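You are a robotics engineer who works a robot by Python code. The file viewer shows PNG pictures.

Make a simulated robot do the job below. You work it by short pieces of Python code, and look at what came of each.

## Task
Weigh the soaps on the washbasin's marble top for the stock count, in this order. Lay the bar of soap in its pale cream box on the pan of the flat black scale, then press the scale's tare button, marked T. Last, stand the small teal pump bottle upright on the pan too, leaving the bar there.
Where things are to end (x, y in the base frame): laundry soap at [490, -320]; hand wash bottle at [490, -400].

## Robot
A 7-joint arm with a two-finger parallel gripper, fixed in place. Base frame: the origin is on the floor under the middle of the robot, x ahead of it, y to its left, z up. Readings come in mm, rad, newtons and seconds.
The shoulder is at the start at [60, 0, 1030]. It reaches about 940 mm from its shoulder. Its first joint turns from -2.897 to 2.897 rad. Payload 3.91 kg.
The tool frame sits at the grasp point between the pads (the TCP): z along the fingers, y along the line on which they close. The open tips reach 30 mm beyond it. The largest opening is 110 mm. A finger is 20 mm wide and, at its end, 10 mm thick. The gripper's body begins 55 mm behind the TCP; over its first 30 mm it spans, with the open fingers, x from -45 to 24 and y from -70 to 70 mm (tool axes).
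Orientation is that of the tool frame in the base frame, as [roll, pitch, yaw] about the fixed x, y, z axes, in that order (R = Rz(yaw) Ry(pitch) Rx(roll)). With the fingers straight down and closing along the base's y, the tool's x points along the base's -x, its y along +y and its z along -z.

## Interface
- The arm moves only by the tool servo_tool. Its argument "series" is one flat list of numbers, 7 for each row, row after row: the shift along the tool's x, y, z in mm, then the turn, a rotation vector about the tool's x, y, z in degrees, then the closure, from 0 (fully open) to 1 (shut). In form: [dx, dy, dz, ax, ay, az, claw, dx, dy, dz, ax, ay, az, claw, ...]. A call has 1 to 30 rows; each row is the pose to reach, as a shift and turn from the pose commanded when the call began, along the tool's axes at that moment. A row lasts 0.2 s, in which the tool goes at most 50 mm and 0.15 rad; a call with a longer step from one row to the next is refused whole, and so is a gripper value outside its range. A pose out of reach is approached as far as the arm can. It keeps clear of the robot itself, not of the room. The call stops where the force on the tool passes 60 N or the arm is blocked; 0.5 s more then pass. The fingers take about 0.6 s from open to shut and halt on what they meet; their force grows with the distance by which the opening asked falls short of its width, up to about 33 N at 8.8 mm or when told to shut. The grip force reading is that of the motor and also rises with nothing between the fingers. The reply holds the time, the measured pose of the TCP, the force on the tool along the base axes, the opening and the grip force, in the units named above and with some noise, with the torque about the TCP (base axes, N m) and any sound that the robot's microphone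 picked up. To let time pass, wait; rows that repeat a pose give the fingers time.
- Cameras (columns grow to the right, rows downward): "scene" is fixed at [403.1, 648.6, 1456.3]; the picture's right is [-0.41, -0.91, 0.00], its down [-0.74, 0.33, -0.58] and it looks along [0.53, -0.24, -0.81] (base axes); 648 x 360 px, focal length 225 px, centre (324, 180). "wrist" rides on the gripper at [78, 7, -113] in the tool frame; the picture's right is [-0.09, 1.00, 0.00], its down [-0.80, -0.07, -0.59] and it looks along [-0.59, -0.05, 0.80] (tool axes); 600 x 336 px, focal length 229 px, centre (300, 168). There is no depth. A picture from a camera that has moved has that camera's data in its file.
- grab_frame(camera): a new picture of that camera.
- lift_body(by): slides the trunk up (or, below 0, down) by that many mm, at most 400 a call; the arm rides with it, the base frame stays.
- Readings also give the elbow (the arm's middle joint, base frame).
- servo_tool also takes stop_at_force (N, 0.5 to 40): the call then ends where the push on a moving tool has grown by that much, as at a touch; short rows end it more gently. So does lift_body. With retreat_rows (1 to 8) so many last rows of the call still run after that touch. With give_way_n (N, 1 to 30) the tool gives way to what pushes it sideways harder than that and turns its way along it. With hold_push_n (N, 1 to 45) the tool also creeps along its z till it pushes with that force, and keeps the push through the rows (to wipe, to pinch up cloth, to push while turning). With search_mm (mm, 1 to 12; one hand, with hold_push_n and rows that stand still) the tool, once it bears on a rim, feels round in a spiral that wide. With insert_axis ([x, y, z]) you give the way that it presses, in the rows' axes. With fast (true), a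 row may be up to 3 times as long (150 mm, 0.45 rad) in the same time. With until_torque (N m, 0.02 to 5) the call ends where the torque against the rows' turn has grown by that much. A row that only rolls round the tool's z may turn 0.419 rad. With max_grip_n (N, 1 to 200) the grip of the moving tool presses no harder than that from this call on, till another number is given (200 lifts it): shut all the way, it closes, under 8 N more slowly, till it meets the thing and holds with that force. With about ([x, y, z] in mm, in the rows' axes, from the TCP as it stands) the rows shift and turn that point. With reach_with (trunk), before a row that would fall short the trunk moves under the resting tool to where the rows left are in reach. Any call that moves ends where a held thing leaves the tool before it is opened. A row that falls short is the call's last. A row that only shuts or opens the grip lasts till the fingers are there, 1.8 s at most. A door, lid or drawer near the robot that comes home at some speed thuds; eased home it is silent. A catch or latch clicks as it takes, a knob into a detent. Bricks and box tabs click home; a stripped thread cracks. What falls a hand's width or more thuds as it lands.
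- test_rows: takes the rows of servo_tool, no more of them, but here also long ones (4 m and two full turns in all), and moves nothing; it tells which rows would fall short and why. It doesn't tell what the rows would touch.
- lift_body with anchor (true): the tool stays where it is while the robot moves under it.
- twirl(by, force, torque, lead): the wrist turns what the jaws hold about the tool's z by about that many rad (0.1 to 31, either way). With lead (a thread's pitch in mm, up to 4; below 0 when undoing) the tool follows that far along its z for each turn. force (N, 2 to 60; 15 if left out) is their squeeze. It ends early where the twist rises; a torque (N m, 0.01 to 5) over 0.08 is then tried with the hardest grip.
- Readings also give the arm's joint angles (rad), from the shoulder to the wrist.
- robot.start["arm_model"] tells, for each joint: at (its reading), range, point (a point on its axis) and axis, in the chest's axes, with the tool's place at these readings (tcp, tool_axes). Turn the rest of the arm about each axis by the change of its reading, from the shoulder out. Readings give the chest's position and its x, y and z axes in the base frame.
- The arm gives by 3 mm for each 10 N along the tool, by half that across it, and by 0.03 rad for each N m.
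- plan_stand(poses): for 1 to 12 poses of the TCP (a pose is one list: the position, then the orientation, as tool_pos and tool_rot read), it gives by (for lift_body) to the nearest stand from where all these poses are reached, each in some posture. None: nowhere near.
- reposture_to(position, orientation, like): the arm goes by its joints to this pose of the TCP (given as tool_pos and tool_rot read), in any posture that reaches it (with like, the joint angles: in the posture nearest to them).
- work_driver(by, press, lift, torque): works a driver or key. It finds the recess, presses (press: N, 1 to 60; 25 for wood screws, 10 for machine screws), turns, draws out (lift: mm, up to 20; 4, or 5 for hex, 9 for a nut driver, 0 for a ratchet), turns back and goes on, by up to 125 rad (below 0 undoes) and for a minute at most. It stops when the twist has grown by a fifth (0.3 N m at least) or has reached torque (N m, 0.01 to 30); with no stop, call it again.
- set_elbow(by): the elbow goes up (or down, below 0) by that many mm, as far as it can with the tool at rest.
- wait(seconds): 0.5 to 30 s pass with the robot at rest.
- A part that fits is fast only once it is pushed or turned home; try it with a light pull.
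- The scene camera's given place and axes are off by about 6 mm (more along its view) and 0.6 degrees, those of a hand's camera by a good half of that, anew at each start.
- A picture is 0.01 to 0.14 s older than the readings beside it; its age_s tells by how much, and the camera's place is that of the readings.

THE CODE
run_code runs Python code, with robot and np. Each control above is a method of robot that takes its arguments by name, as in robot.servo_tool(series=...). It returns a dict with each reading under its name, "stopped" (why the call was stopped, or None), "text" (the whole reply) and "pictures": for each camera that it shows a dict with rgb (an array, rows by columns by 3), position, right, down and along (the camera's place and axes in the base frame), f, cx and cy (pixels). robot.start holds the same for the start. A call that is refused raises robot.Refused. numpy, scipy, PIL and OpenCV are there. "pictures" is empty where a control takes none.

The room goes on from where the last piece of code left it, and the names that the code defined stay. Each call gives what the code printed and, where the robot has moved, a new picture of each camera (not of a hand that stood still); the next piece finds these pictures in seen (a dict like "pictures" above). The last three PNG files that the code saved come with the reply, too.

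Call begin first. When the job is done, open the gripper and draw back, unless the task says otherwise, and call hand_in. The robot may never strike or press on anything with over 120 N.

Request:
begin()

```text
The code runs in /workdir/runs/start0.
clock: 0.0
tool_pos: [539.0, 127.2, 976.7]
tool_rot: [-3.141, -0.001, -3.14]
contact_force: [-0.4, 0.8, 0.4]
ft_torque: [0.0, -0.03, 0.01]
grip_width: 110.1
gripper_force: 0.1
joint angles: [-0.318, 0.426, -0.075, 1.784, 0.038, 0.932, 0.225]
elbow: [242.2, 56.2, 1357.8]
trunk travel left (down, up): [-475.0, 135.0]
chest position: [0.3, 0.7, 1029.5]
chest axes: [[1.0, 0.0, -0.0001], [0.0, 1.0, -0.0001], [0.0001, 0.0001, 1.0]]
at 0 s; pictures: scene, wrist
```

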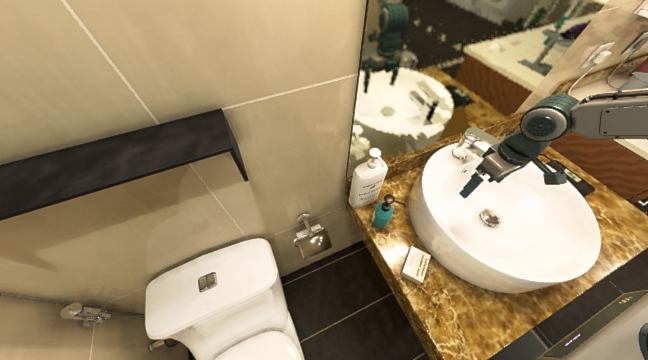

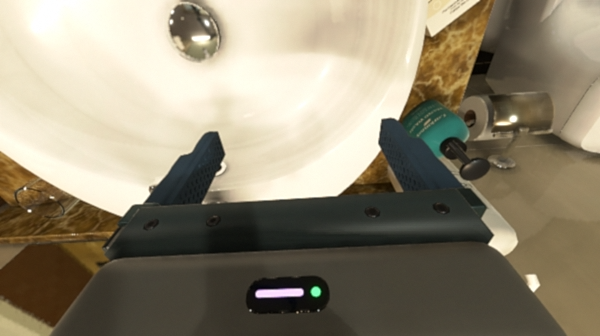

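```python
import numpy as np
from PIL import Image
print({k:v for k,v in robot.start.items() if k not in('pictures',)})
P=robot.start['pictures']
for k,p in P.items():
    print(k,{a:b for a,b in p.items() if a!='rgb'})
im=Image.fromarray(P['scene']['rgb'])
im.crop((324,80,648,360)).resize((1296,1120),Image.LANCZOS).save('a.png')
Image.fromarray(P['wrist']['rgb']).resize((1200,672),Image.LANCZOS).save('b.png')
```

```text
{'stopped': None, 'text': 'clock: 0.0\ntool_pos: [539.0, 127.2, 976.7]\ntool_rot: [-3.141, -0.001, -3.14]\ncontact_force: [-0.4, 0.8, 0.4]\nft_torque: [0.0, -0.03, 0.01]\ngrip_width: 110.1\ngripper_force: 0.1\njoint angles: [-0.318, 0.426, -0.075, 1.784, 0.038, 0.932, 0.225]\nelbow: [242.2, 56.2, 1357.8]\ntrunk travel left (down, up): [-475.0, 135.0]\nchest position: [0.3, 0.7, 1029.5]\nchest axes: [[1.0, 0.0, -0.0001], [0.0, 1.0, -0.0001], [0.0001, 0.0001, 1.0]]', 'clock': 0.0, 'tool_pos': [539.0, 127.2, 976.7], 'tool_rot': [-3.141, -0.001, -3.14], 'contact_force': [-0.4, 0.8, 0.4], 'ft_torque': [0.0, -0.03, 0.01], 'grip_width': 110.1, 'gripper_force': 0.1, 'joint angles': [-0.318, 0.426, -0.075, 1.784, 0.038, 0.932, 0.225], 'elbow': [242.2, 56.2, 1357.8], 'trunk travel left (down, up)': [-475.0, 135.0], 'chest position': [0.3, 0.7, 1029.5], 'chest axes': [[1.0, 0.0, -0.0001], [0.0, 1.0, -0.0001], [0.0001, 0.0001, 1.0]], 'arm_model': {'at': [-0.31817, 0.42638, -0.07575, 1.78442, 0.03927, 0.93218, 0.22567], 'range': [[-2.86234, 2.86234], [-1.46608, 2.05949], [-2.56563, 2.56563], [0.03491, 2.56563], [-2.86234, 2.86234], [-2.00713, 2.00713], [-3.00197, 3.00197]], 'point': [[59.9, -0.1, -159.9], [59.9, -0.1, 0.1], [104.7, 14.6, 103.9], [242.7, 57.0, 330.5], [351.9, 83.6, 294.1], [538.2, 126.5, 152.3], [538.2, 126.5, 82.3]], 'axis': [[0.0001, 0.0001, -1.0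], [-0.3128, 0.9498, 0.0001], [0.3927, 0.1292, 0.9105], [-0.2465, 0.9686, -0.0312], [0.7827, 0.18, -0.5959], [-0.2239, 0.9746, 0.0003], [0.0001, 0.0004, -1.0]], 'slides': [False, False, False, False, False, False, False], 'tcp': [538.2, 126.6, -52.7], 'tool_axes': [[-1.0, -0.0001, -0.0001], [-0.0001, 1.0, 0.0004], [0.0001, 0.0004, -1.0]]}}
scene {'position': array([ 403.1,  648.6, 1456.3]), 'right': array([-0.405 , -0.9143,  0.    ]), 'down': array([-0.742 ,  0.3287, -0.5843]), 'along': array([ 0.5343, -0.2366, -0.8115]), 'f': 224.8, 'cx': 324.0, 'cy': 180.0, 'age_s': 0.045}
wrist {'position': array([ 459. ,  133.8, 1090.8]), 'right': array([ 8.840e-02,  9.961e-01, -7.000e-04]), 'down': array([ 0.8008, -0.0708,  0.5947]), 'along': array([ 0.5923, -0.0531, -0.8039]), 'f': 229.2, 'cx': 300.0, 'cy': 168.0, 'age_s': 0.046}
at 0 s; pictures: a.png, b.png
```

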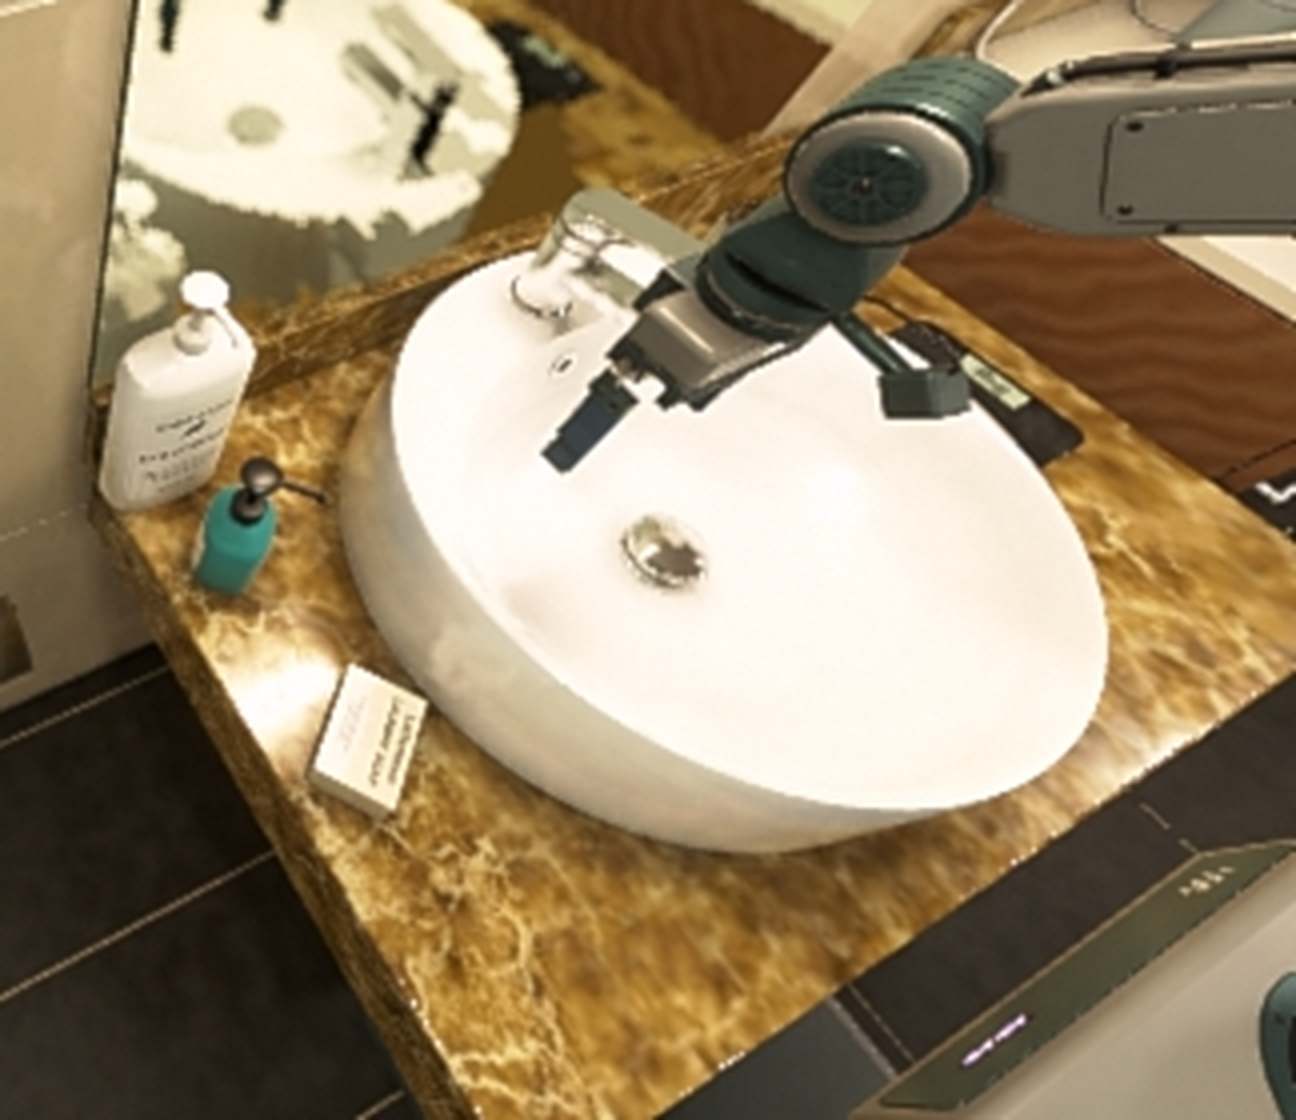

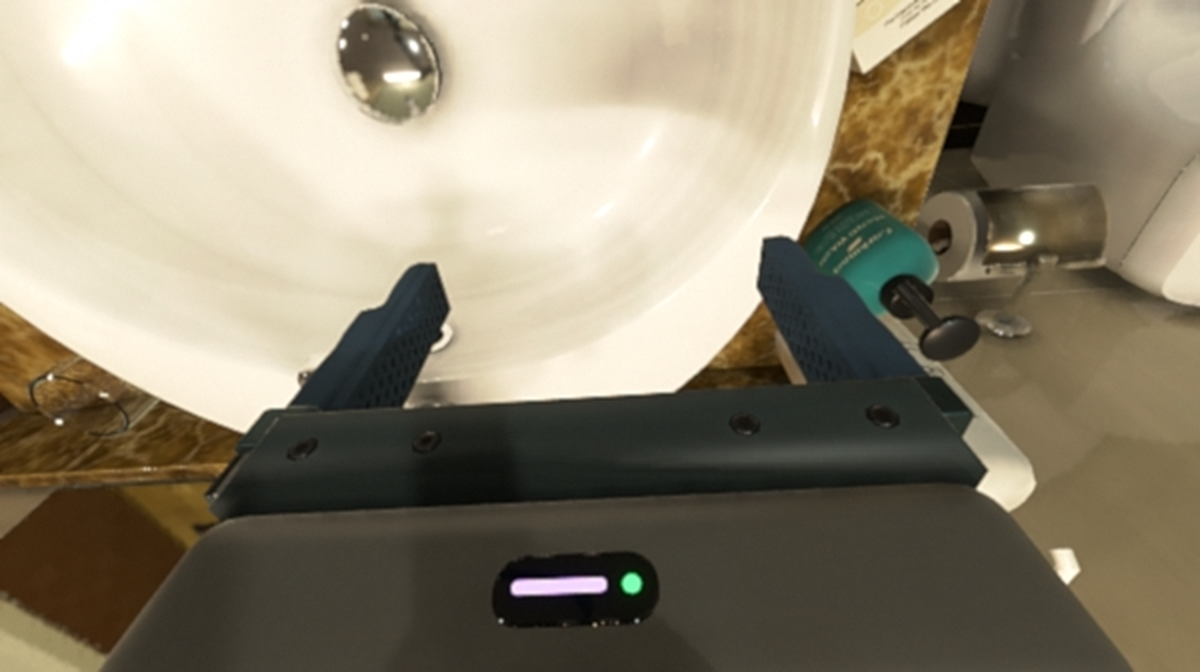

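```python
from scipy.spatial.transform import Rotation as Rot
import cv2
def ray(p,u,v):
    d=np.array(p['along'])+np.array(p['right'])*(u-p['cx'])/p['f']+np.array(p['down'])*(v-p['cy'])/p['f']
    return np.array(p['position'],float),d/np.linalg.norm(d)
def onz(p,u,v,z):
    o,d=ray(p,u,v); return o+d*(z-o[2])/d[2]
def proj(p,X):
    r=np.array(X,float)-p['position']; z=r@p['along']
    return np.array([p['cx']+p['f']*(r@p['right'])/z,p['cy']+p['f']*(r@p['down'])/z])
def tri(obs):
    A=np.zeros((3,3));b=np.zeros(3)
    rs=[ray(*o) for o in obs]
    for o,d in rs:
        M=np.eye(3)-np.outer(d,d);A+=M;b+=M@o
    X=np.linalg.solve(A,b)
    return X.round(1),[round(float(np.linalg.norm(np.cross(X-o,d))),1) for o,d in rs]
S0=P['scene'];W0=P['wrist']
print('drain',tri([(S0,324+665/4,80+550/4),(W0,194,32)]))
print('pump top',tri([(S0,324+262/4,80+476/4),(W0,475,169)]))
print('soap corner',tri([(S0,324+428/4,80+702/4),(W0,430,36)]),tri([(S0,324+352/4,80+665/4),(W0,430,36)]))
for z in (750,780,800,820):
    print(z,[onz(S0,324+u/4,80+v/4,z).round() for u,v in [(352,665),(428,702),(393,812),(310,768),(225,590),(1080,440),(1000,385)]])
```

```text
drain (array([483.1,   5.3, 775. ]), [3.3, 3.3])
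pump top (array([641.6, 326.9, 872.2]), [1.4, 1.4])
soap corner (array([484.8, 276.9, 794. ]), [20.9, 20.9]) (array([513.3, 294.9, 756.8]), [1.5, 1.5])
750 [array([516., 291., 750.]), array([468., 255., 750.]), array([414., 331., 750.]), array([464., 368., 750.]), array([612., 350., 750.]), array([ 416., -465.,  750.]), array([ 488., -460.,  750.])]
780 [array([511., 306., 780.]), array([465., 272., 780.]), array([414., 344., 780.]), array([462., 380., 780.]), array([603., 362., 780.]), array([ 415., -417.,  780.]), array([ 484., -413.,  780.])]
800 [array([508., 317., 800.]), array([463., 283., 800.]), array([414., 353., 800.]), array([460., 388., 800.]), array([597., 371., 800.]), array([ 415., -386.,  800.]), array([ 482., -382.,  800.])]
820 [array([505., 327., 820.]), array([461., 294., 820.]), array([413., 362., 820.]), array([458., 396., 820.]), array([591., 379., 820.]), array([ 414., -354.,  820.]), array([ 480., -350.,  820.])]
at 0 s; pictures: none, as the robot has not moved
```

```python
state={'r':robot.start}
def Rm(rpy): return Rot.from_euler('xyz',rpy).as_matrix()
def rpy(R): return Rot.from_matrix(R).as_euler('xyz')
def Rdown(yaw=0,tilt=0):
    # yaw deg about base z from the start orientation; tilt deg about tool y
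    R0=np.array([[-1,0,0],[0,1,0],[0,0,-1.]])
    return Rot.from_euler('z',yaw,degrees=True).as_matrix()@R0@Rot.from_euler('y',tilt,degrees=True).as_matrix()
cmd={'p':np.array(robot.start['tool_pos']),'R':Rm(robot.start['tool_rot']),'g':0.0}
def show(r):
    print('t',r['clock'],'pos',r['tool_pos'],'rot',r['tool_rot'],'F',r['contact_force'],'T',r['ft_torque'],'w',r['grip_width'],'gf',r['gripper_force'],'stop',r['stopped'],'q',r['joint angles'],'elb',r['elbow'])
    for l in r['text'].split('\n'):
        if not any(l.startswith(k) for k in('clock','tool_','contact_f','ft_t','grip','joint a','elbow','trunk t','chest')): print('   >',l)
def cur():
    r=state['r']; return np.array(r['tool_pos'],float),Rm(r['tool_rot'])
def rows_to(p,R,g,step=35,astep=6,base=None,hold=0):
    p0,R0=base if base else cur()
    dp=R0.T@(np.array(p,float)-p0); rv=Rot.from_matrix(R0.T@R).as_rotvec(degrees=True)
    n=int(max(1,np.ceil(np.linalg.norm(dp)/step),np.ceil(np.linalg.norm(rv)/astep)))
    rows=[list(dp*i/n)+list(rv*i/n)+[g] for i in range(1,n+1)]
    rows+= [rows[-1]]*hold
    return rows
def flat(rows): return [float(x) for r in rows for x in r]
def move(p,R=None,g=None,step=35,astep=6,hold=0,test=False,quiet=False,**kw):
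    if R is None: R=cmd['R']
    if g is None: g=cmd['g']
    rows=rows_to(p,R,g,step,astep,hold=hold)
    if test:
        print(robot.test_rows(series=flat(rows[:30]))['text']); return
    assert len(rows)<=30,len(rows)
    r=robot.servo_tool(series=flat(rows),**kw); state['r']=r
    cmd.update(p=np.array(p,float),R=R,g=g)
    if not quiet: show(r)
    return r
def grab(c='wrist'):
    return robot.grab_frame(camera=c)['pictures'][c]
def save(p,name,box=None,s=2):
    im=Image.fromarray(p['rgb'])
    if box: im=im.crop(box)
    im.resize((int(im.width*s),int(im.height*s)),Image.BICUBIC).save(name)
move([500,127,1060],Rdown())
move([430,-340,1020],Rdown(0,0),test=True)
```

```text
t 1.1 pos [496.9, 125.8, 1060.2] rot [-3.141, 0.001, -3.14] F [0.1, -0.3, -0.5] T [-0.01, 0.04, 0.04] w 110.1 gf 0.2 stop None q [-0.342, 0.237, -0.073, 1.805, 0.019, 1.098, 0.264] elb [180.6, 39.9, 1390.4]
   > joints allow a turn about the tool's z of: [2.793, -3.491]
every row is in reach
at 1 s; pictures: scene, wrist
```

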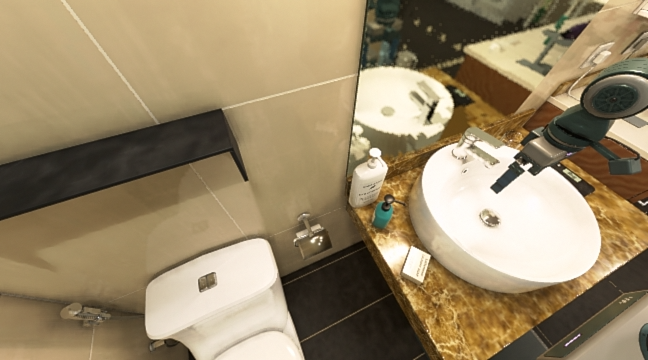

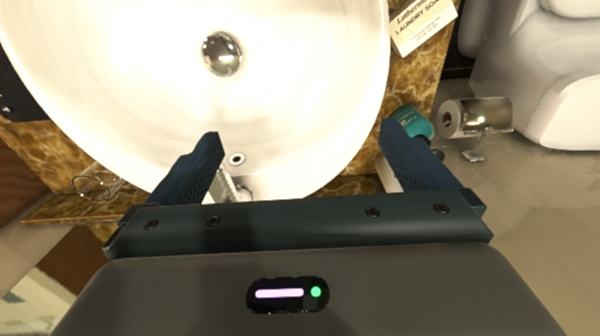

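```python
W1=seen['wrist'];S1=seen['scene']
move([450,-100,1060],Rdown())
W2=grab()
move([430,-340,1020],Rdown())
W3=grab(); save(W3,'a.png'); save(W2,'b.png')
```

```text
t 3.1 pos [450.6, -100.3, 1059.7] rot [-3.141, -0.001, -3.14] F [-0.7, -0.7, -0.4] T [0.02, 0.0, 0.01] w 110.1 gf 0.0 stop None q [0.002, 0.113, -0.269, 1.974, 0.035, 1.059, -0.286] elb [139.9, -10.5, 1402.6]
   > joints allow a turn about the tool's z of: [3.316, -2.793]
t 5.0 pos [426.1, -338.2, 1017.8] rot [3.14, -0.001, -3.14] F [0.3, 1.0, 0.4] T [-0.01, -0.01, -0.03] w 110.1 gf 0.1 stop None q [0.442, 0.412, -0.396, 1.716, 0.182, 1.052, -0.897] elb [217.8, -90.5, 1364.3]
   > joints allow a turn about the tool's z of: [4.538, -2.269]
at 5 s; pictures: scene, wrist, a.png, b.png
```

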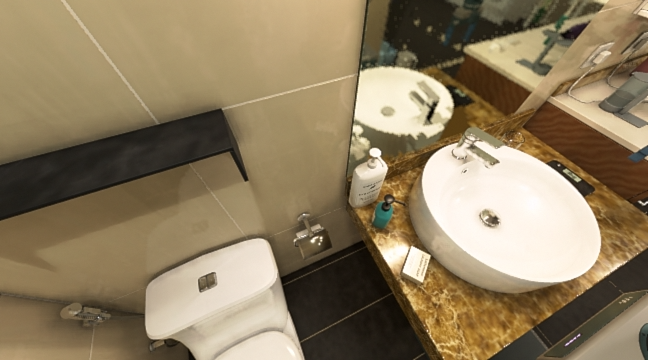

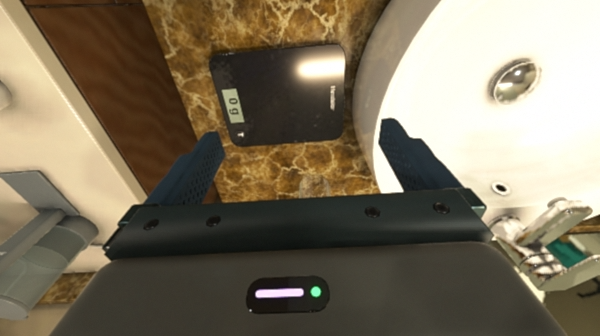

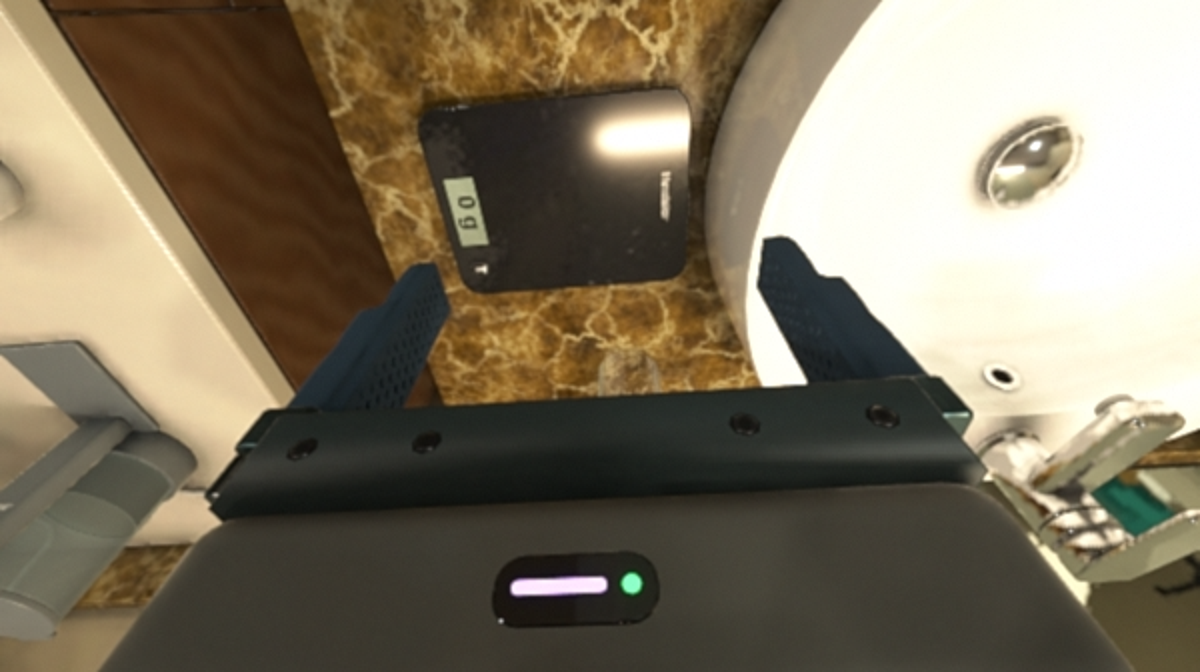

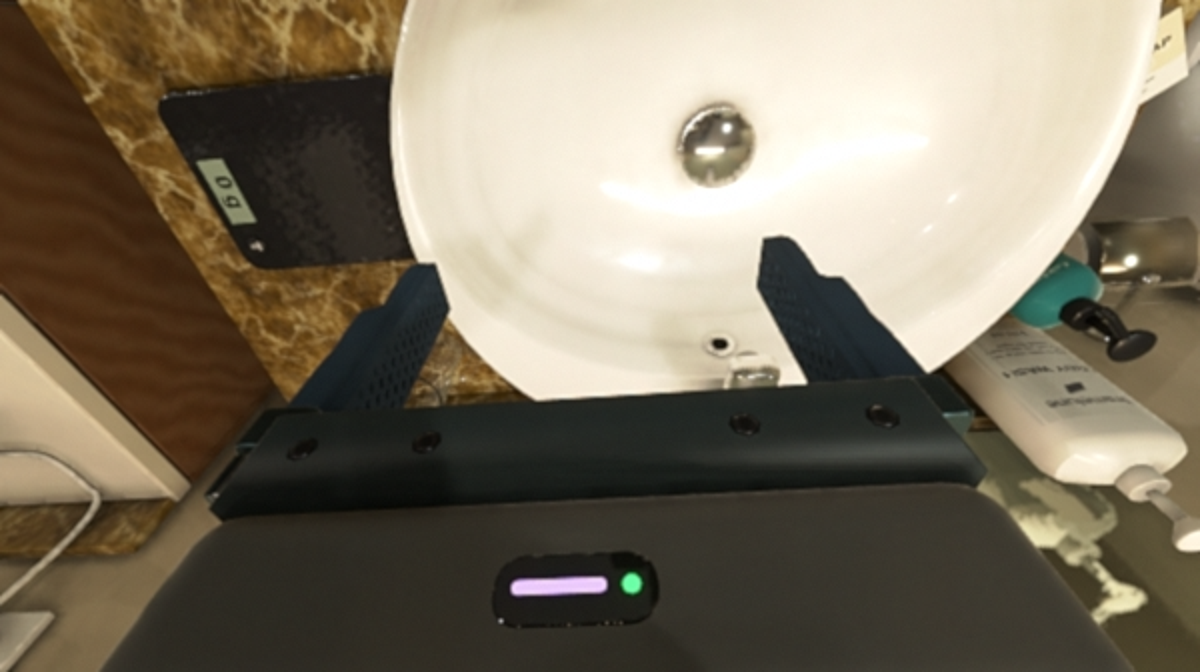

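```python
print('T',tri([(W3,481/2,270/2),(W2,257/2,246/2)]))
for a,b in [((444,180),(196,160)),((473,177),(224,158)),((489,244),(256,222)),((461,246),(231,225))]:
    print(tri([(W3,a[0]/2,a[1]/2),(W2,b[0]/2,b[1]/2)]))
print('drain',tri([(W3,1030/2,163/2),(W2,717/2,145/2),(W1,222,53),(W0,194,32)]))
move([480,-390,900],Rdown())
W4=grab(); save(W4,'a.png')
```

```text
T (array([ 545.8, -462.5,  737.2]), [2.1, 2.1])
(array([ 458.9, -473.6,  735.9]), [2.1, 2.1])
(array([ 459.9, -449.4,  732.4]), [1.8, 1.8])
(array([ 520. , -448.5,  738.2]), [1.6, 1.6])
(array([ 520.4, -475.1,  737.8]), [1.1, 1.1])
drain (array([ 4.812e+02, -6.000e-01,  7.589e+02]), [1.6, 1.2, 0.8, 0.9])
t 6.2 pos [482.9, -392.0, 901.8] rot [3.138, -0.002, 3.133] F [0.6, 0.0, -1.2] T [0.0, 0.01, 0.01] w 110.1 gf 0.2 stop None q [0.517, 0.742, -0.353, 1.517, 0.295, 0.937, -0.951] elb [300.1, -149.9, 1287.0]
   > joints allow a turn about the tool's z of: [4.538, -2.967]
at 6 s; pictures: scene, wrist, a.png
```

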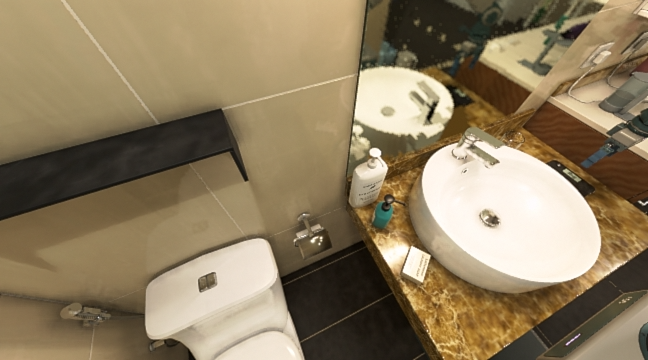

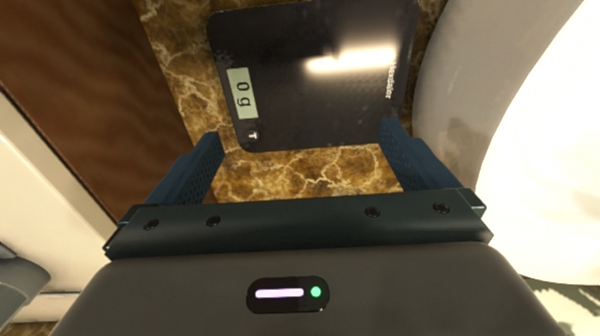

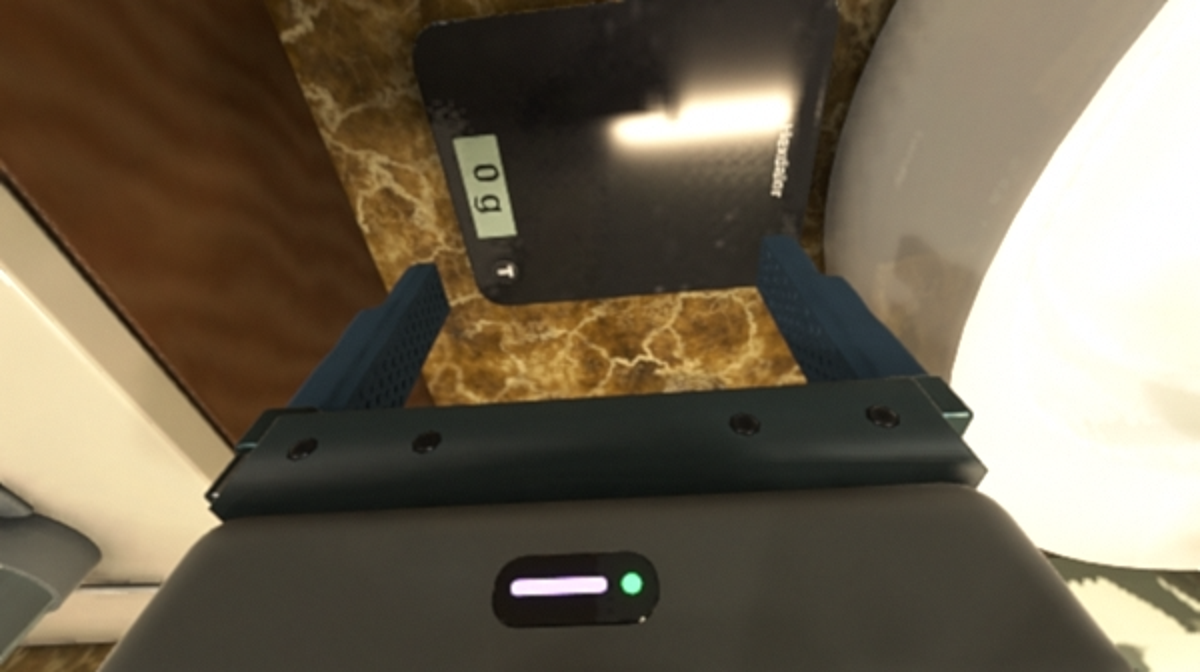

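```python
r=robot.wait(seconds=0.5); state['r']=r; show(r)
W4=grab()
print('T',tri([(W3,481/2,270/2),(W2,257/2,246/2),(W4,506/2,271/2)]))
for a,b,c in [((444,180),(196,160),(453,138)),((473,177),(224,158),(496,134)),((489,244),(256,222),(517,235)),((461,246),(231,225),(478,238))]:
    print(tri([(W3,a[0]/2,a[1]/2),(W2,b[0]/2,b[1]/2),(W4,c[0]/2,c[1]/2)]))
def ortho(p,z,xr,yr,s=3,name=None,grid=20):
    # picture: up=+x, left=+y
    xs=np.arange(xr[1],xr[0],-1/s); ys=np.arange(yr[1],yr[0],-1/s)
    Y,X=np.meshgrid(ys,xs)
    r=np.stack([X,Y,np.full_like(X,z)],-1)-p['position']
    zz=r@p['along']; u=p['cx']+p['f']*(r@p['right'])/zz-0.5; v=p['cy']+p['f']*(r@p['down'])/zz-0.5
    im=cv2.remap(np.ascontiguousarray(p['rgb']),u.astype('f4'),v.astype('f4'),cv2.INTER_CUBIC)
    ov=im.copy()
    for x in range(int(np.ceil(xr[0]/grid))*grid,int(xr[1]),grid):
        j=int((xr[1]-x)*s); cv2.line(ov,(0,j),(im.shape[1],j),(0,255,255),1); cv2.putText(im,str(x),(2,j-2),0,0.4,(255,0,0),1);cv2.putText(ov,str(x),(2,j-2),0,0.4,(255,0,0),1)
    for y in range(int(np.ceil(yr[0]/grid))*grid,int(yr[1]),grid):
        i=int((yr[1]-y)*s); cv2.line(ov,(i,0),(i,im.shape[0]),(0,255,255),1); cv2.putText(im,str(y),(i+2,12),0,0.4,(255,0,0),1);cv2.putText(ov,str(y),(i+2,12),0,0.4,(255,0,0),1)
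    im=cv2.addWeighted(im,0.7,ov,0.3,0)
    if name: Image.fromarray(im).save(name)
    return im
ortho(W4,737,(380,620),(-520,-220),name='a.png');ortho(W3,737,(380,720),(-520,-220),name='b.png');
```

```text
t 6.7 pos [482.9, -391.8, 902.0] rot [3.138, 0.0, 3.133] F [0.3, 1.0, 0.5] T [0.01, 0.0, 0.02] w 110.1 gf 0.0 stop None q [0.515, 0.74, -0.353, 1.52, 0.295, 0.935, -0.951] elb [300.3, -150.6, 1287.9]
   > mean force: [0.12, 0.21, -0.2]
T (array([ 545.8, -462.4,  737.3]), [2.0, 2.1, 0.1])
(array([ 459.3, -474.3,  735. ]), [1.9, 2.3, 0.5])
(array([ 460.2, -450.1,  731.6]), [1.6, 2.0, 0.4])
(array([ 520.5, -449.2,  737.3]), [1.4, 1.8, 0.5])
(array([ 520.3, -475.1,  737.8]), [1.1, 1.0, 0.1])
at 7 s; pictures: scene, wrist, a.png, b.png
```

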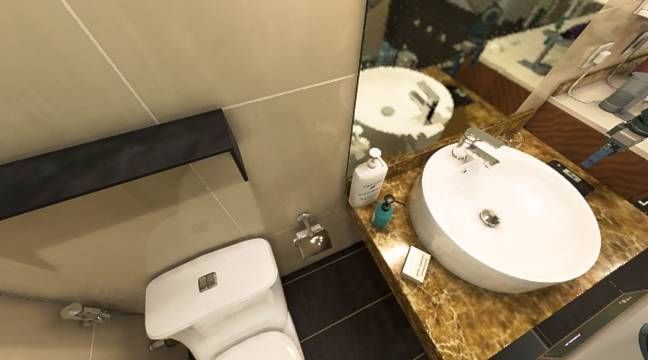

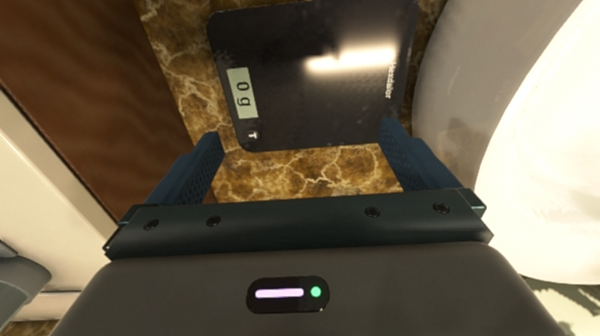

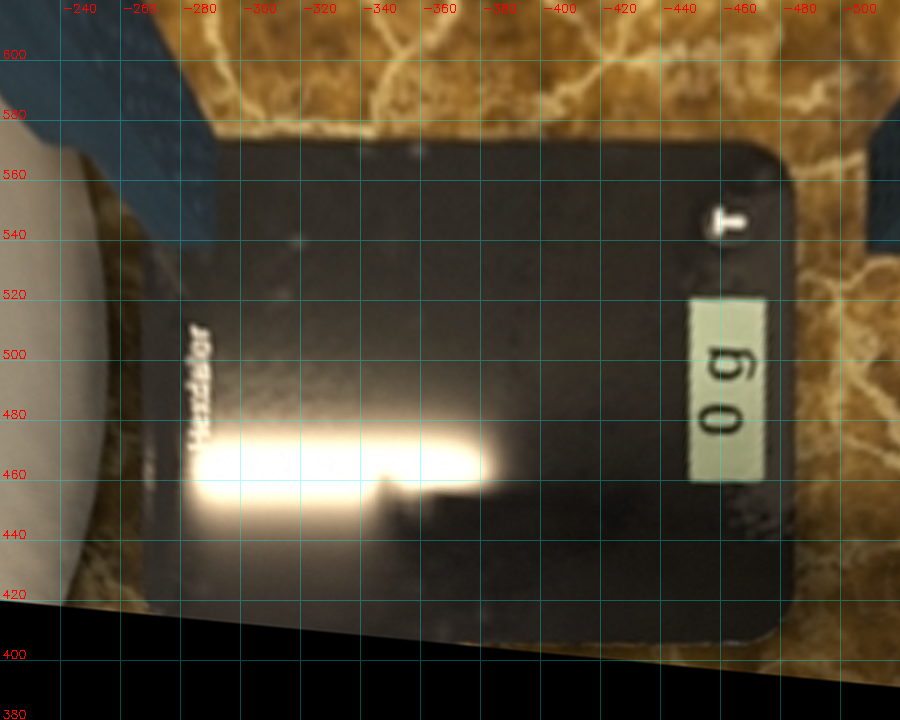

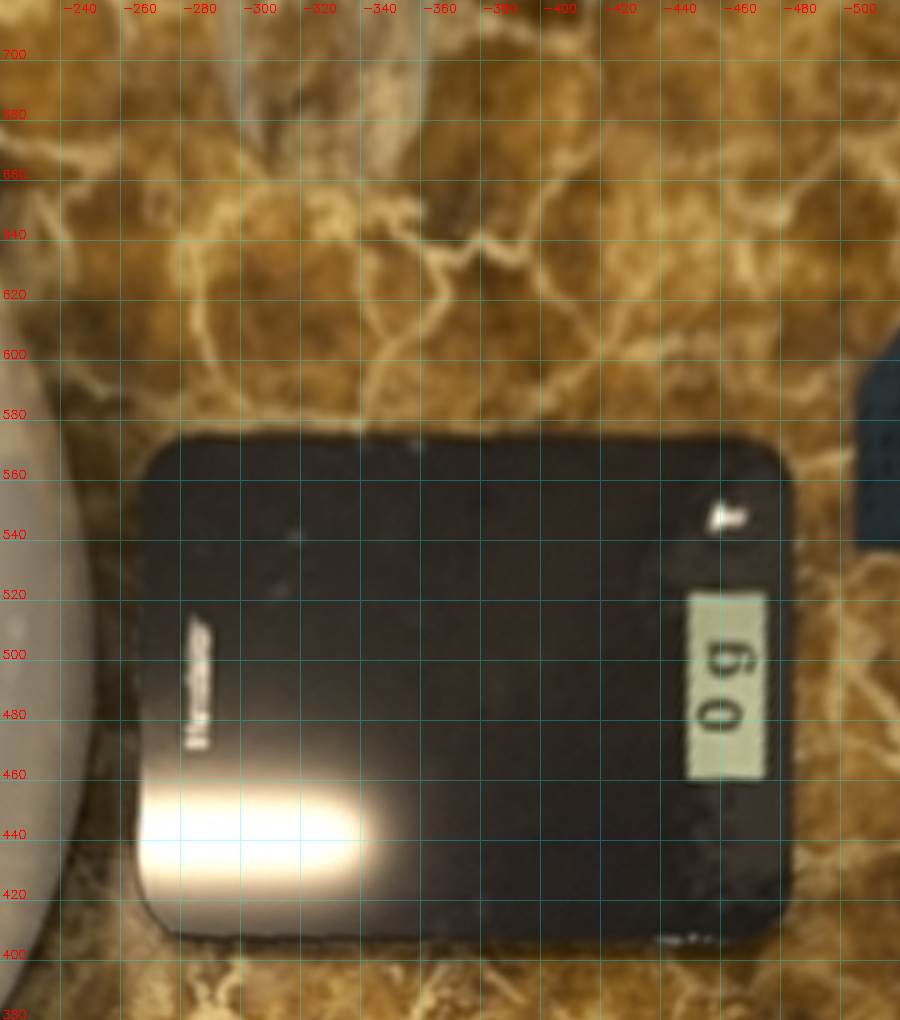

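```python
from scipy.optimize import least_squares
obs=[(W3,[(880,0),(830,70),(790,145),(762,215),(748,300),(750,350),(763,385)]),(W4,[(1168,0),(1090,105),(1020,205),(975,295),(955,360)]),
(W2,[(410,0),(395,70),(390,130),(398,200),(420,260),(480,350),(530,398),(1160,20),(1140,105),(1090,205),(1020,300),(930,372)]),
(W0,[(853,0),(850,70),(830,160),(800,235),(760,300),(680,390),(0,300),(100,365),(240,428)])]
def res(x):
    o=[]
    for p,pts in obs:
        for u,v in pts:
            X=onz(p,u/2,v/2,x[4]); o.append((np.hypot((X[0]-x[0])/x[2],(X[1]-x[1])/x[3])-1)*250)
    return o
f=least_squares(res,[490,0,250,250,850]);print(f.x.round(1),np.round(f.fun,1))
move([460,-340,1030],Rdown())
move([440,0,1040],Rdown(),quiet=True)
move([420,330,1020],Rdown())
W5=grab();save(W5,'a.png')
```

```text
[ 5.057e+02 -4.000e-01  2.447e+02  2.437e+02  8.580e+02] [ 0.5  0.6 -0.4 -0.1 -0.6  1.4  0.8  0.8  0.   1.6  1.2  0.3 -1.4 -1.
  0.2  0.3 -2.3 -4.4  1.5  1.5  2.4  0.9  4.1  2.  -3.8 -1.6 -1.1 -1.4
 -2.8  0.4  1.5  0.9 -2.4]
t 7.9 pos [460.0, -338.3, 1029.7] rot [-3.14, 0.001, -3.141] F [0.4, 0.1, 0.3] T [-0.01, 0.01, -0.03] w 110.1 gf 0.1 stop None q [0.41, 0.457, -0.396, 1.604, 0.19, 1.117, -0.853] elb [236.0, -93.0, 1351.4]
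   > joints allow a turn about the tool's z of: [4.538, -2.443]
t 12.7 pos [418.3, 327.6, 1017.1] rot [-3.14, 0.0, -3.141] F [0.1, 0.2, -0.3] T [0.01, -0.01, -0.03] w 110.1 gf 0.0 stop None q [-0.675, 0.358, 0.084, 1.763, -0.037, 1.023, 0.773] elb [191.7, 108.1, 1372.5]
   > joints allow a turn about the tool's z of: [2.443, -4.712]
at 13 s; pictures: scene, wrist, a.png
```

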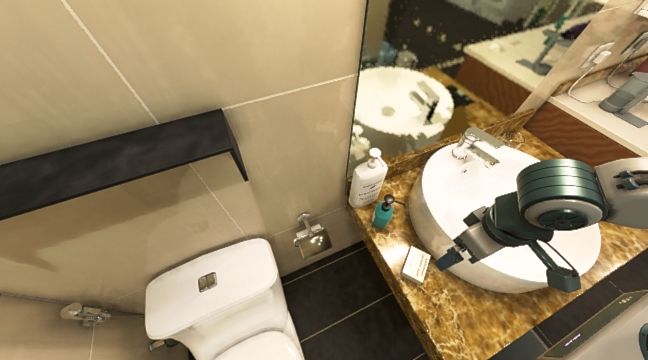

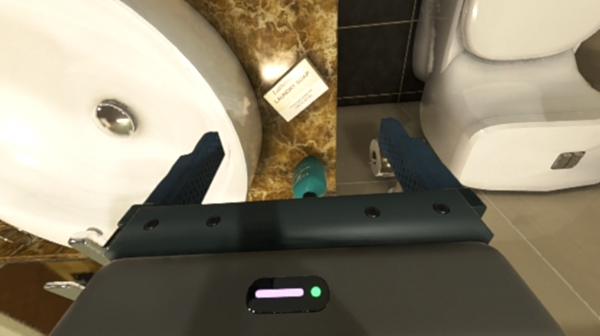

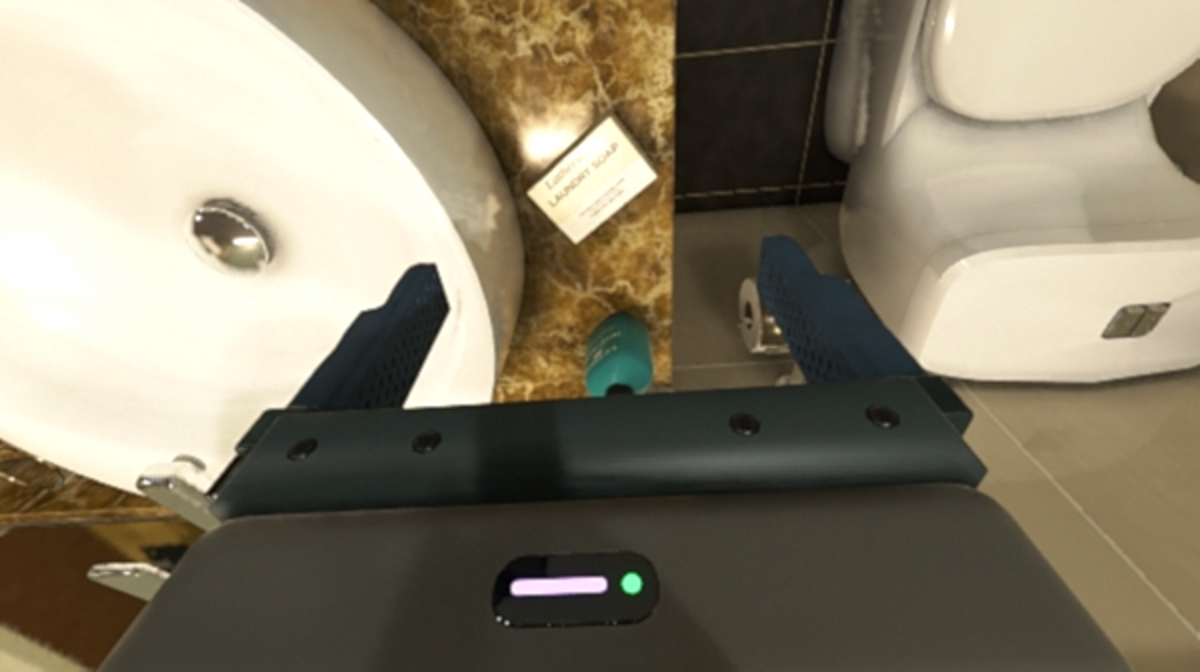

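```python
move([450,360,910],Rdown(),hold=1)
W6=grab();save(W6,'a.png')
save(W1,'b.png',(360,0,520,180),6)
save(W5,'c.png',(240,40,400,220),6)
```

```text
t 14.1 pos [450.0, 361.2, 910.3] rot [3.141, 0.0, -3.141] F [0.1, 0.2, 0.4] T [0.0, 0.02, -0.02] w 110.1 gf 0.1 stop None q [-0.691, 0.604, 0.075, 1.7, -0.058, 0.84, 0.791] elb [247.2, 158.1, 1320.1]
   > joints allow a turn about the tool's z of: [2.967, -4.538]
at 14 s; pictures: scene, wrist, a.png, b.png, c.png
```

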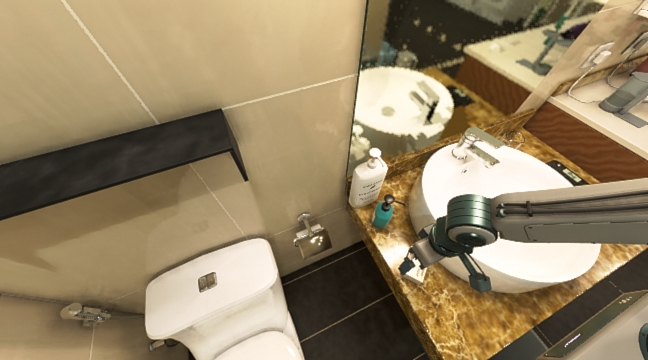

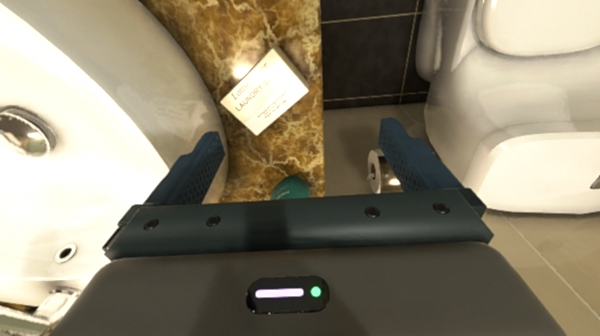

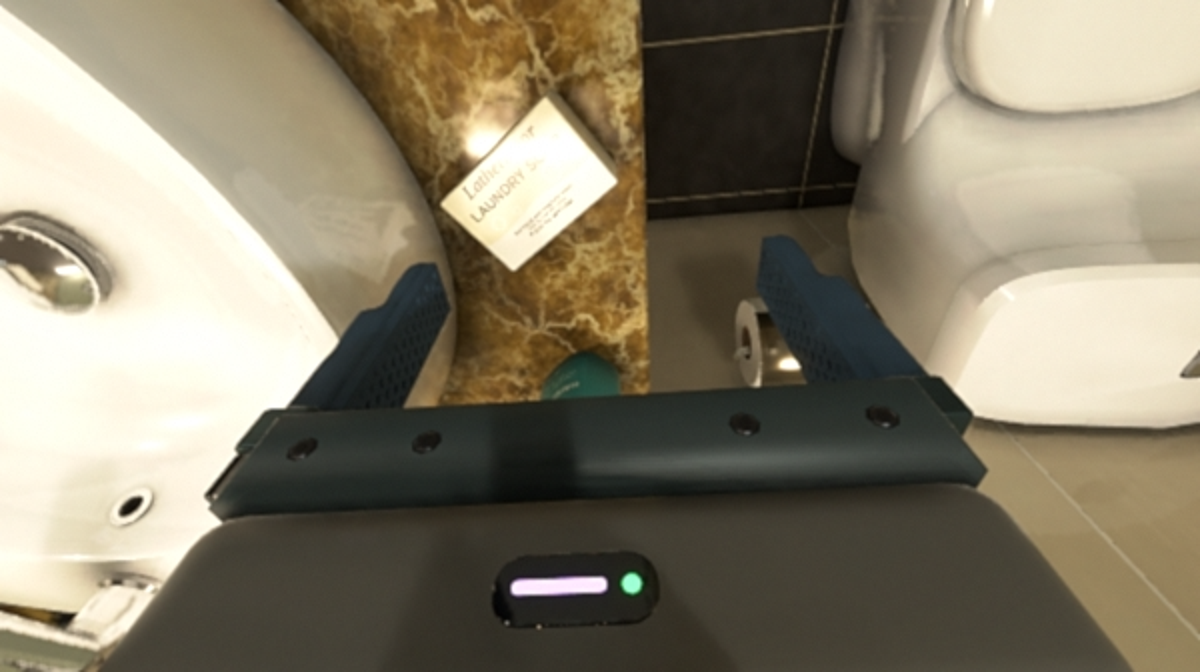

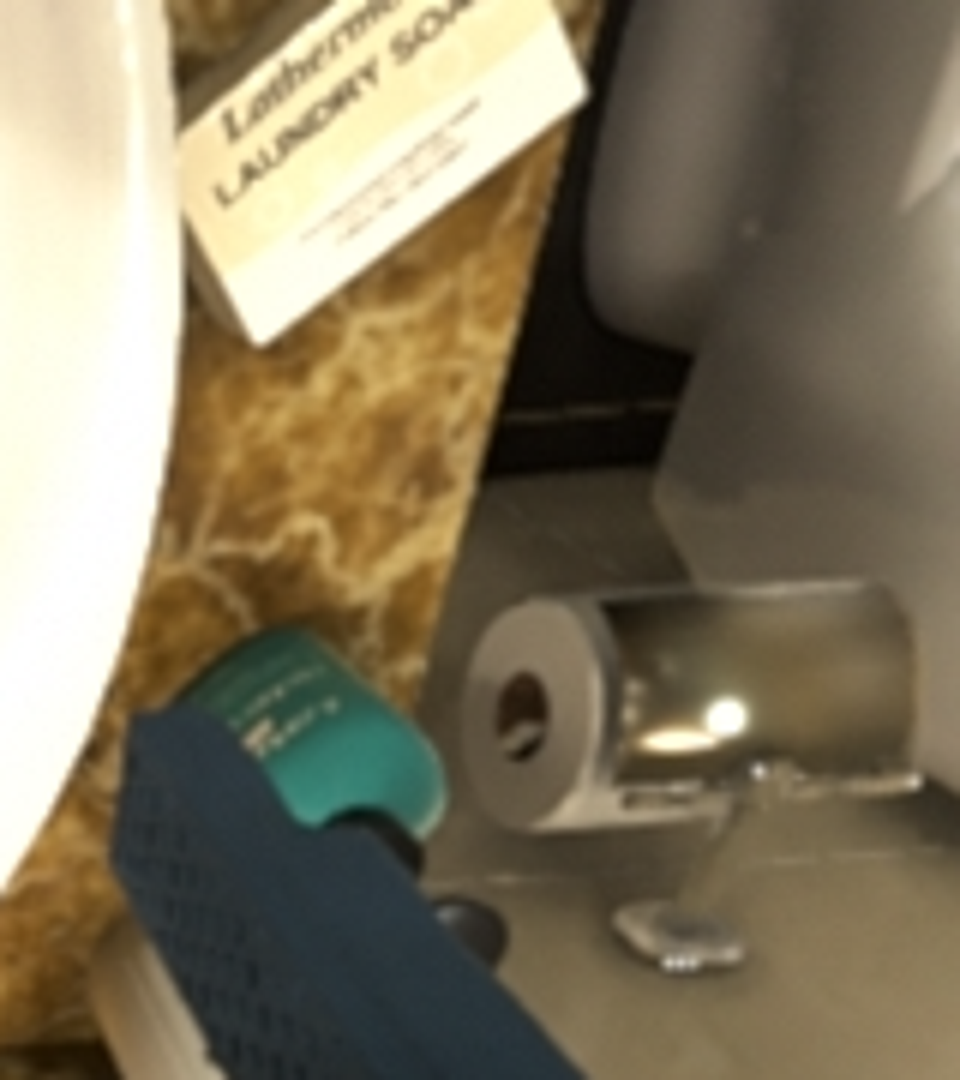

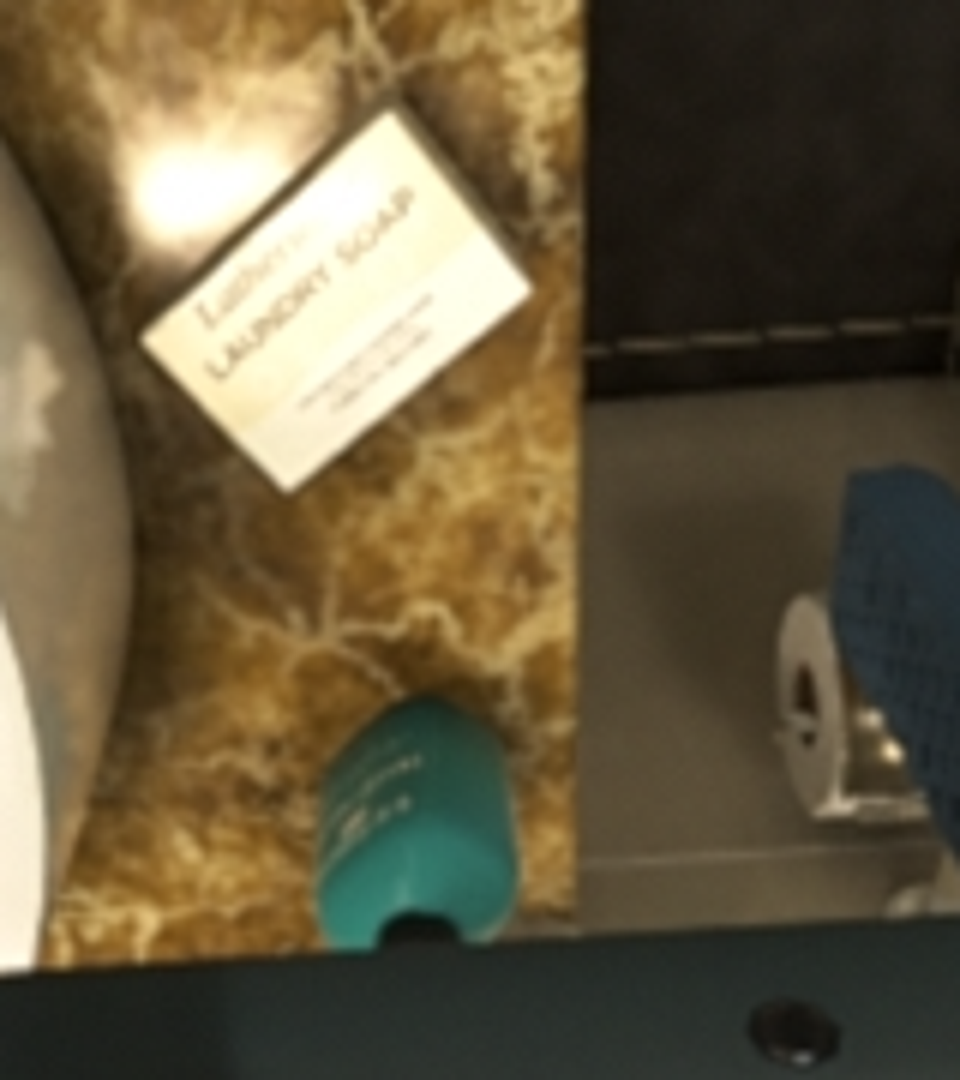

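```python
def c5(u,v): return (W5,240+u/6,40+v/6)
def c1(u,v): return (W1,360+u/6,v/6)
A=tri([c5(392,110),(W6,546/2,96/2),(S0,324+393/4,80+812/4)])
B=tri([c5(533,291),(W6,617/2,181/2),c1(587,97)])
C=tri([c5(288,494),(W6,513/2,271/2),c1(259,347),(W0,431,36.5)])
D=tri([c5(139,339),(W6,441/2,204/2),c1(172,141)])
print(A,B,C,D)
print('vein',tri([c5(325,635),(W6,541/2,326/2),c1(200,555)]))
for z in (752,756):
    q=np.array([onz(W6,u/2,v/2,z) for u,v in[(546,96),(617,181),(513,271),(441,204)]]);print(q.round(1),q.mean(0),np.linalg.norm(q-np.roll(q,1,0),axis=1),[np.degrees(np.arctan2(*(q[i]-q[i-1])[1::-1])) for i in range(4)])
move([480,350,1000],Rdown(),quiet=True)
move([590,345,1000],Rdown(0,0),hold=1)
W7=grab();save(W7,'a.png')
```

```text
(array([412. , 336.6, 760.7]), [0.4, 2.0, 2.4]) (array([461.4, 371.4, 752.9]), [0.3, 2.1, 1.9]) (array([513.7, 298.2, 753.8]), [0.7, 1.5, 1.7, 0.9]) (array([462.2, 265.4, 760.2]), [1.2, 1.2, 0.7])
vein (array([582.6, 302.2, 721.9]), [0.6, 2.1, 2.3])
[[411.3 336.  752. ]
 [459.6 370.6 752. ]
 [513.1 297.4 752. ]
 [463.9 263.  752. ]] [461.98448844 316.74664999 752.        ] [89.99372095 59.40429984 90.70365308 60.00118537] [np.float64(125.77697777407701), np.float64(35.61239764022581), np.float64(-53.84988753881272), np.float64(-145.06208003817616)]
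[[410.7 336.5 756. ]
 [458.3 370.6 756. ]
 [511.  298.4 756. ]
 [462.6 264.6 756. ]] [460.65383419 317.50478749 756.        ] [88.67028388 58.53070719 89.36977583 59.118815  ] [np.float64(125.77697777407701), np.float64(35.61239764022577), np.float64(-53.849887538812744), np.float64(-145.06208003817616)]
t 16.4 pos [589.2, 345.0, 1000.0] rot [3.141, 0.0, -3.141] F [-0.1, -0.6, 0.2] T [0.0, -0.02, 0.0] w 110.1 gf 0.0 stop None q [-0.545, 0.754, 0.061, 1.143, -0.044, 1.246, 0.602] elb [302.7, 148.3, 1278.8]
   > joints allow a turn about the tool's z of: [2.793, -4.014]
at 16 s; pictures: scene, wrist, a.png
```

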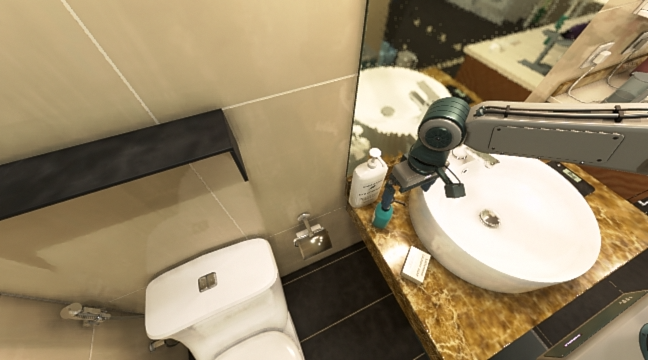

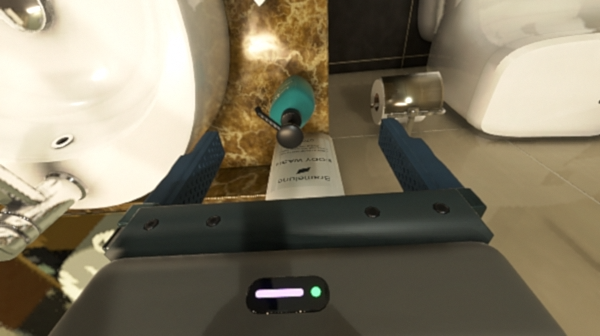

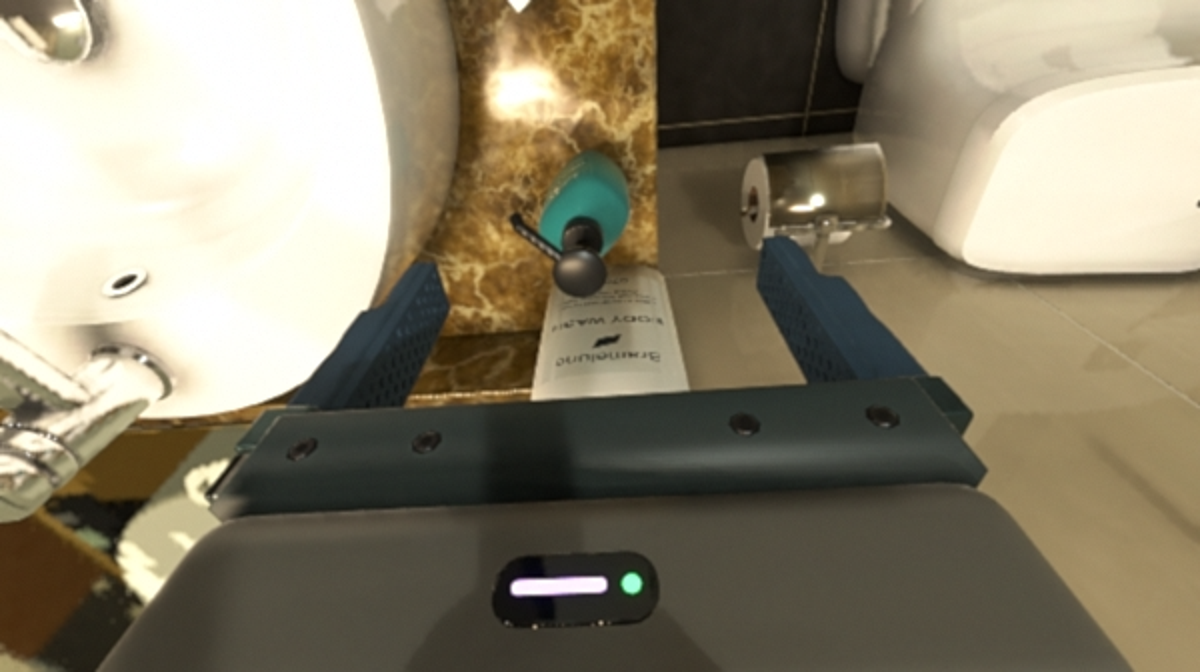

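```python
Rs=Rdown(-54.3,-20)
print(Rs.round(2))
box=np.array([461.3,317.1,742.])
ps=box-Rs[:,2]*16.5
print(ps)
move([470,350,1000],Rdown(-20,-8),quiet=True)
move(ps-Rs[:,2]*130,Rs,g=0.18,hold=2)
W8=grab();save(W8,'a.png')
```

```text
[[-0.55  0.81  0.2 ]
 [ 0.76  0.58 -0.28]
 [-0.34  0.   -0.94]]
[458.006883   321.68285725 757.50492824]
t 19.6 pos [430.0, 358.4, 878.5] rot [3.136, 0.347, 2.188] F [-0.1, 0.1, -0.6] T [0.01, -0.01, 0.01] w 90.0 gf 0.1 stop None q [-1.117, 0.691, -0.297, 1.728, -0.202, 0.84, 1.972] elb [186.5, 239.2, 1299.4]
   > mean force: [0.04, -0.08, -0.15]
   > joints allow a turn about the tool's z of: [1.92, -5.585]
at 20 s; pictures: scene, wrist, a.png
```

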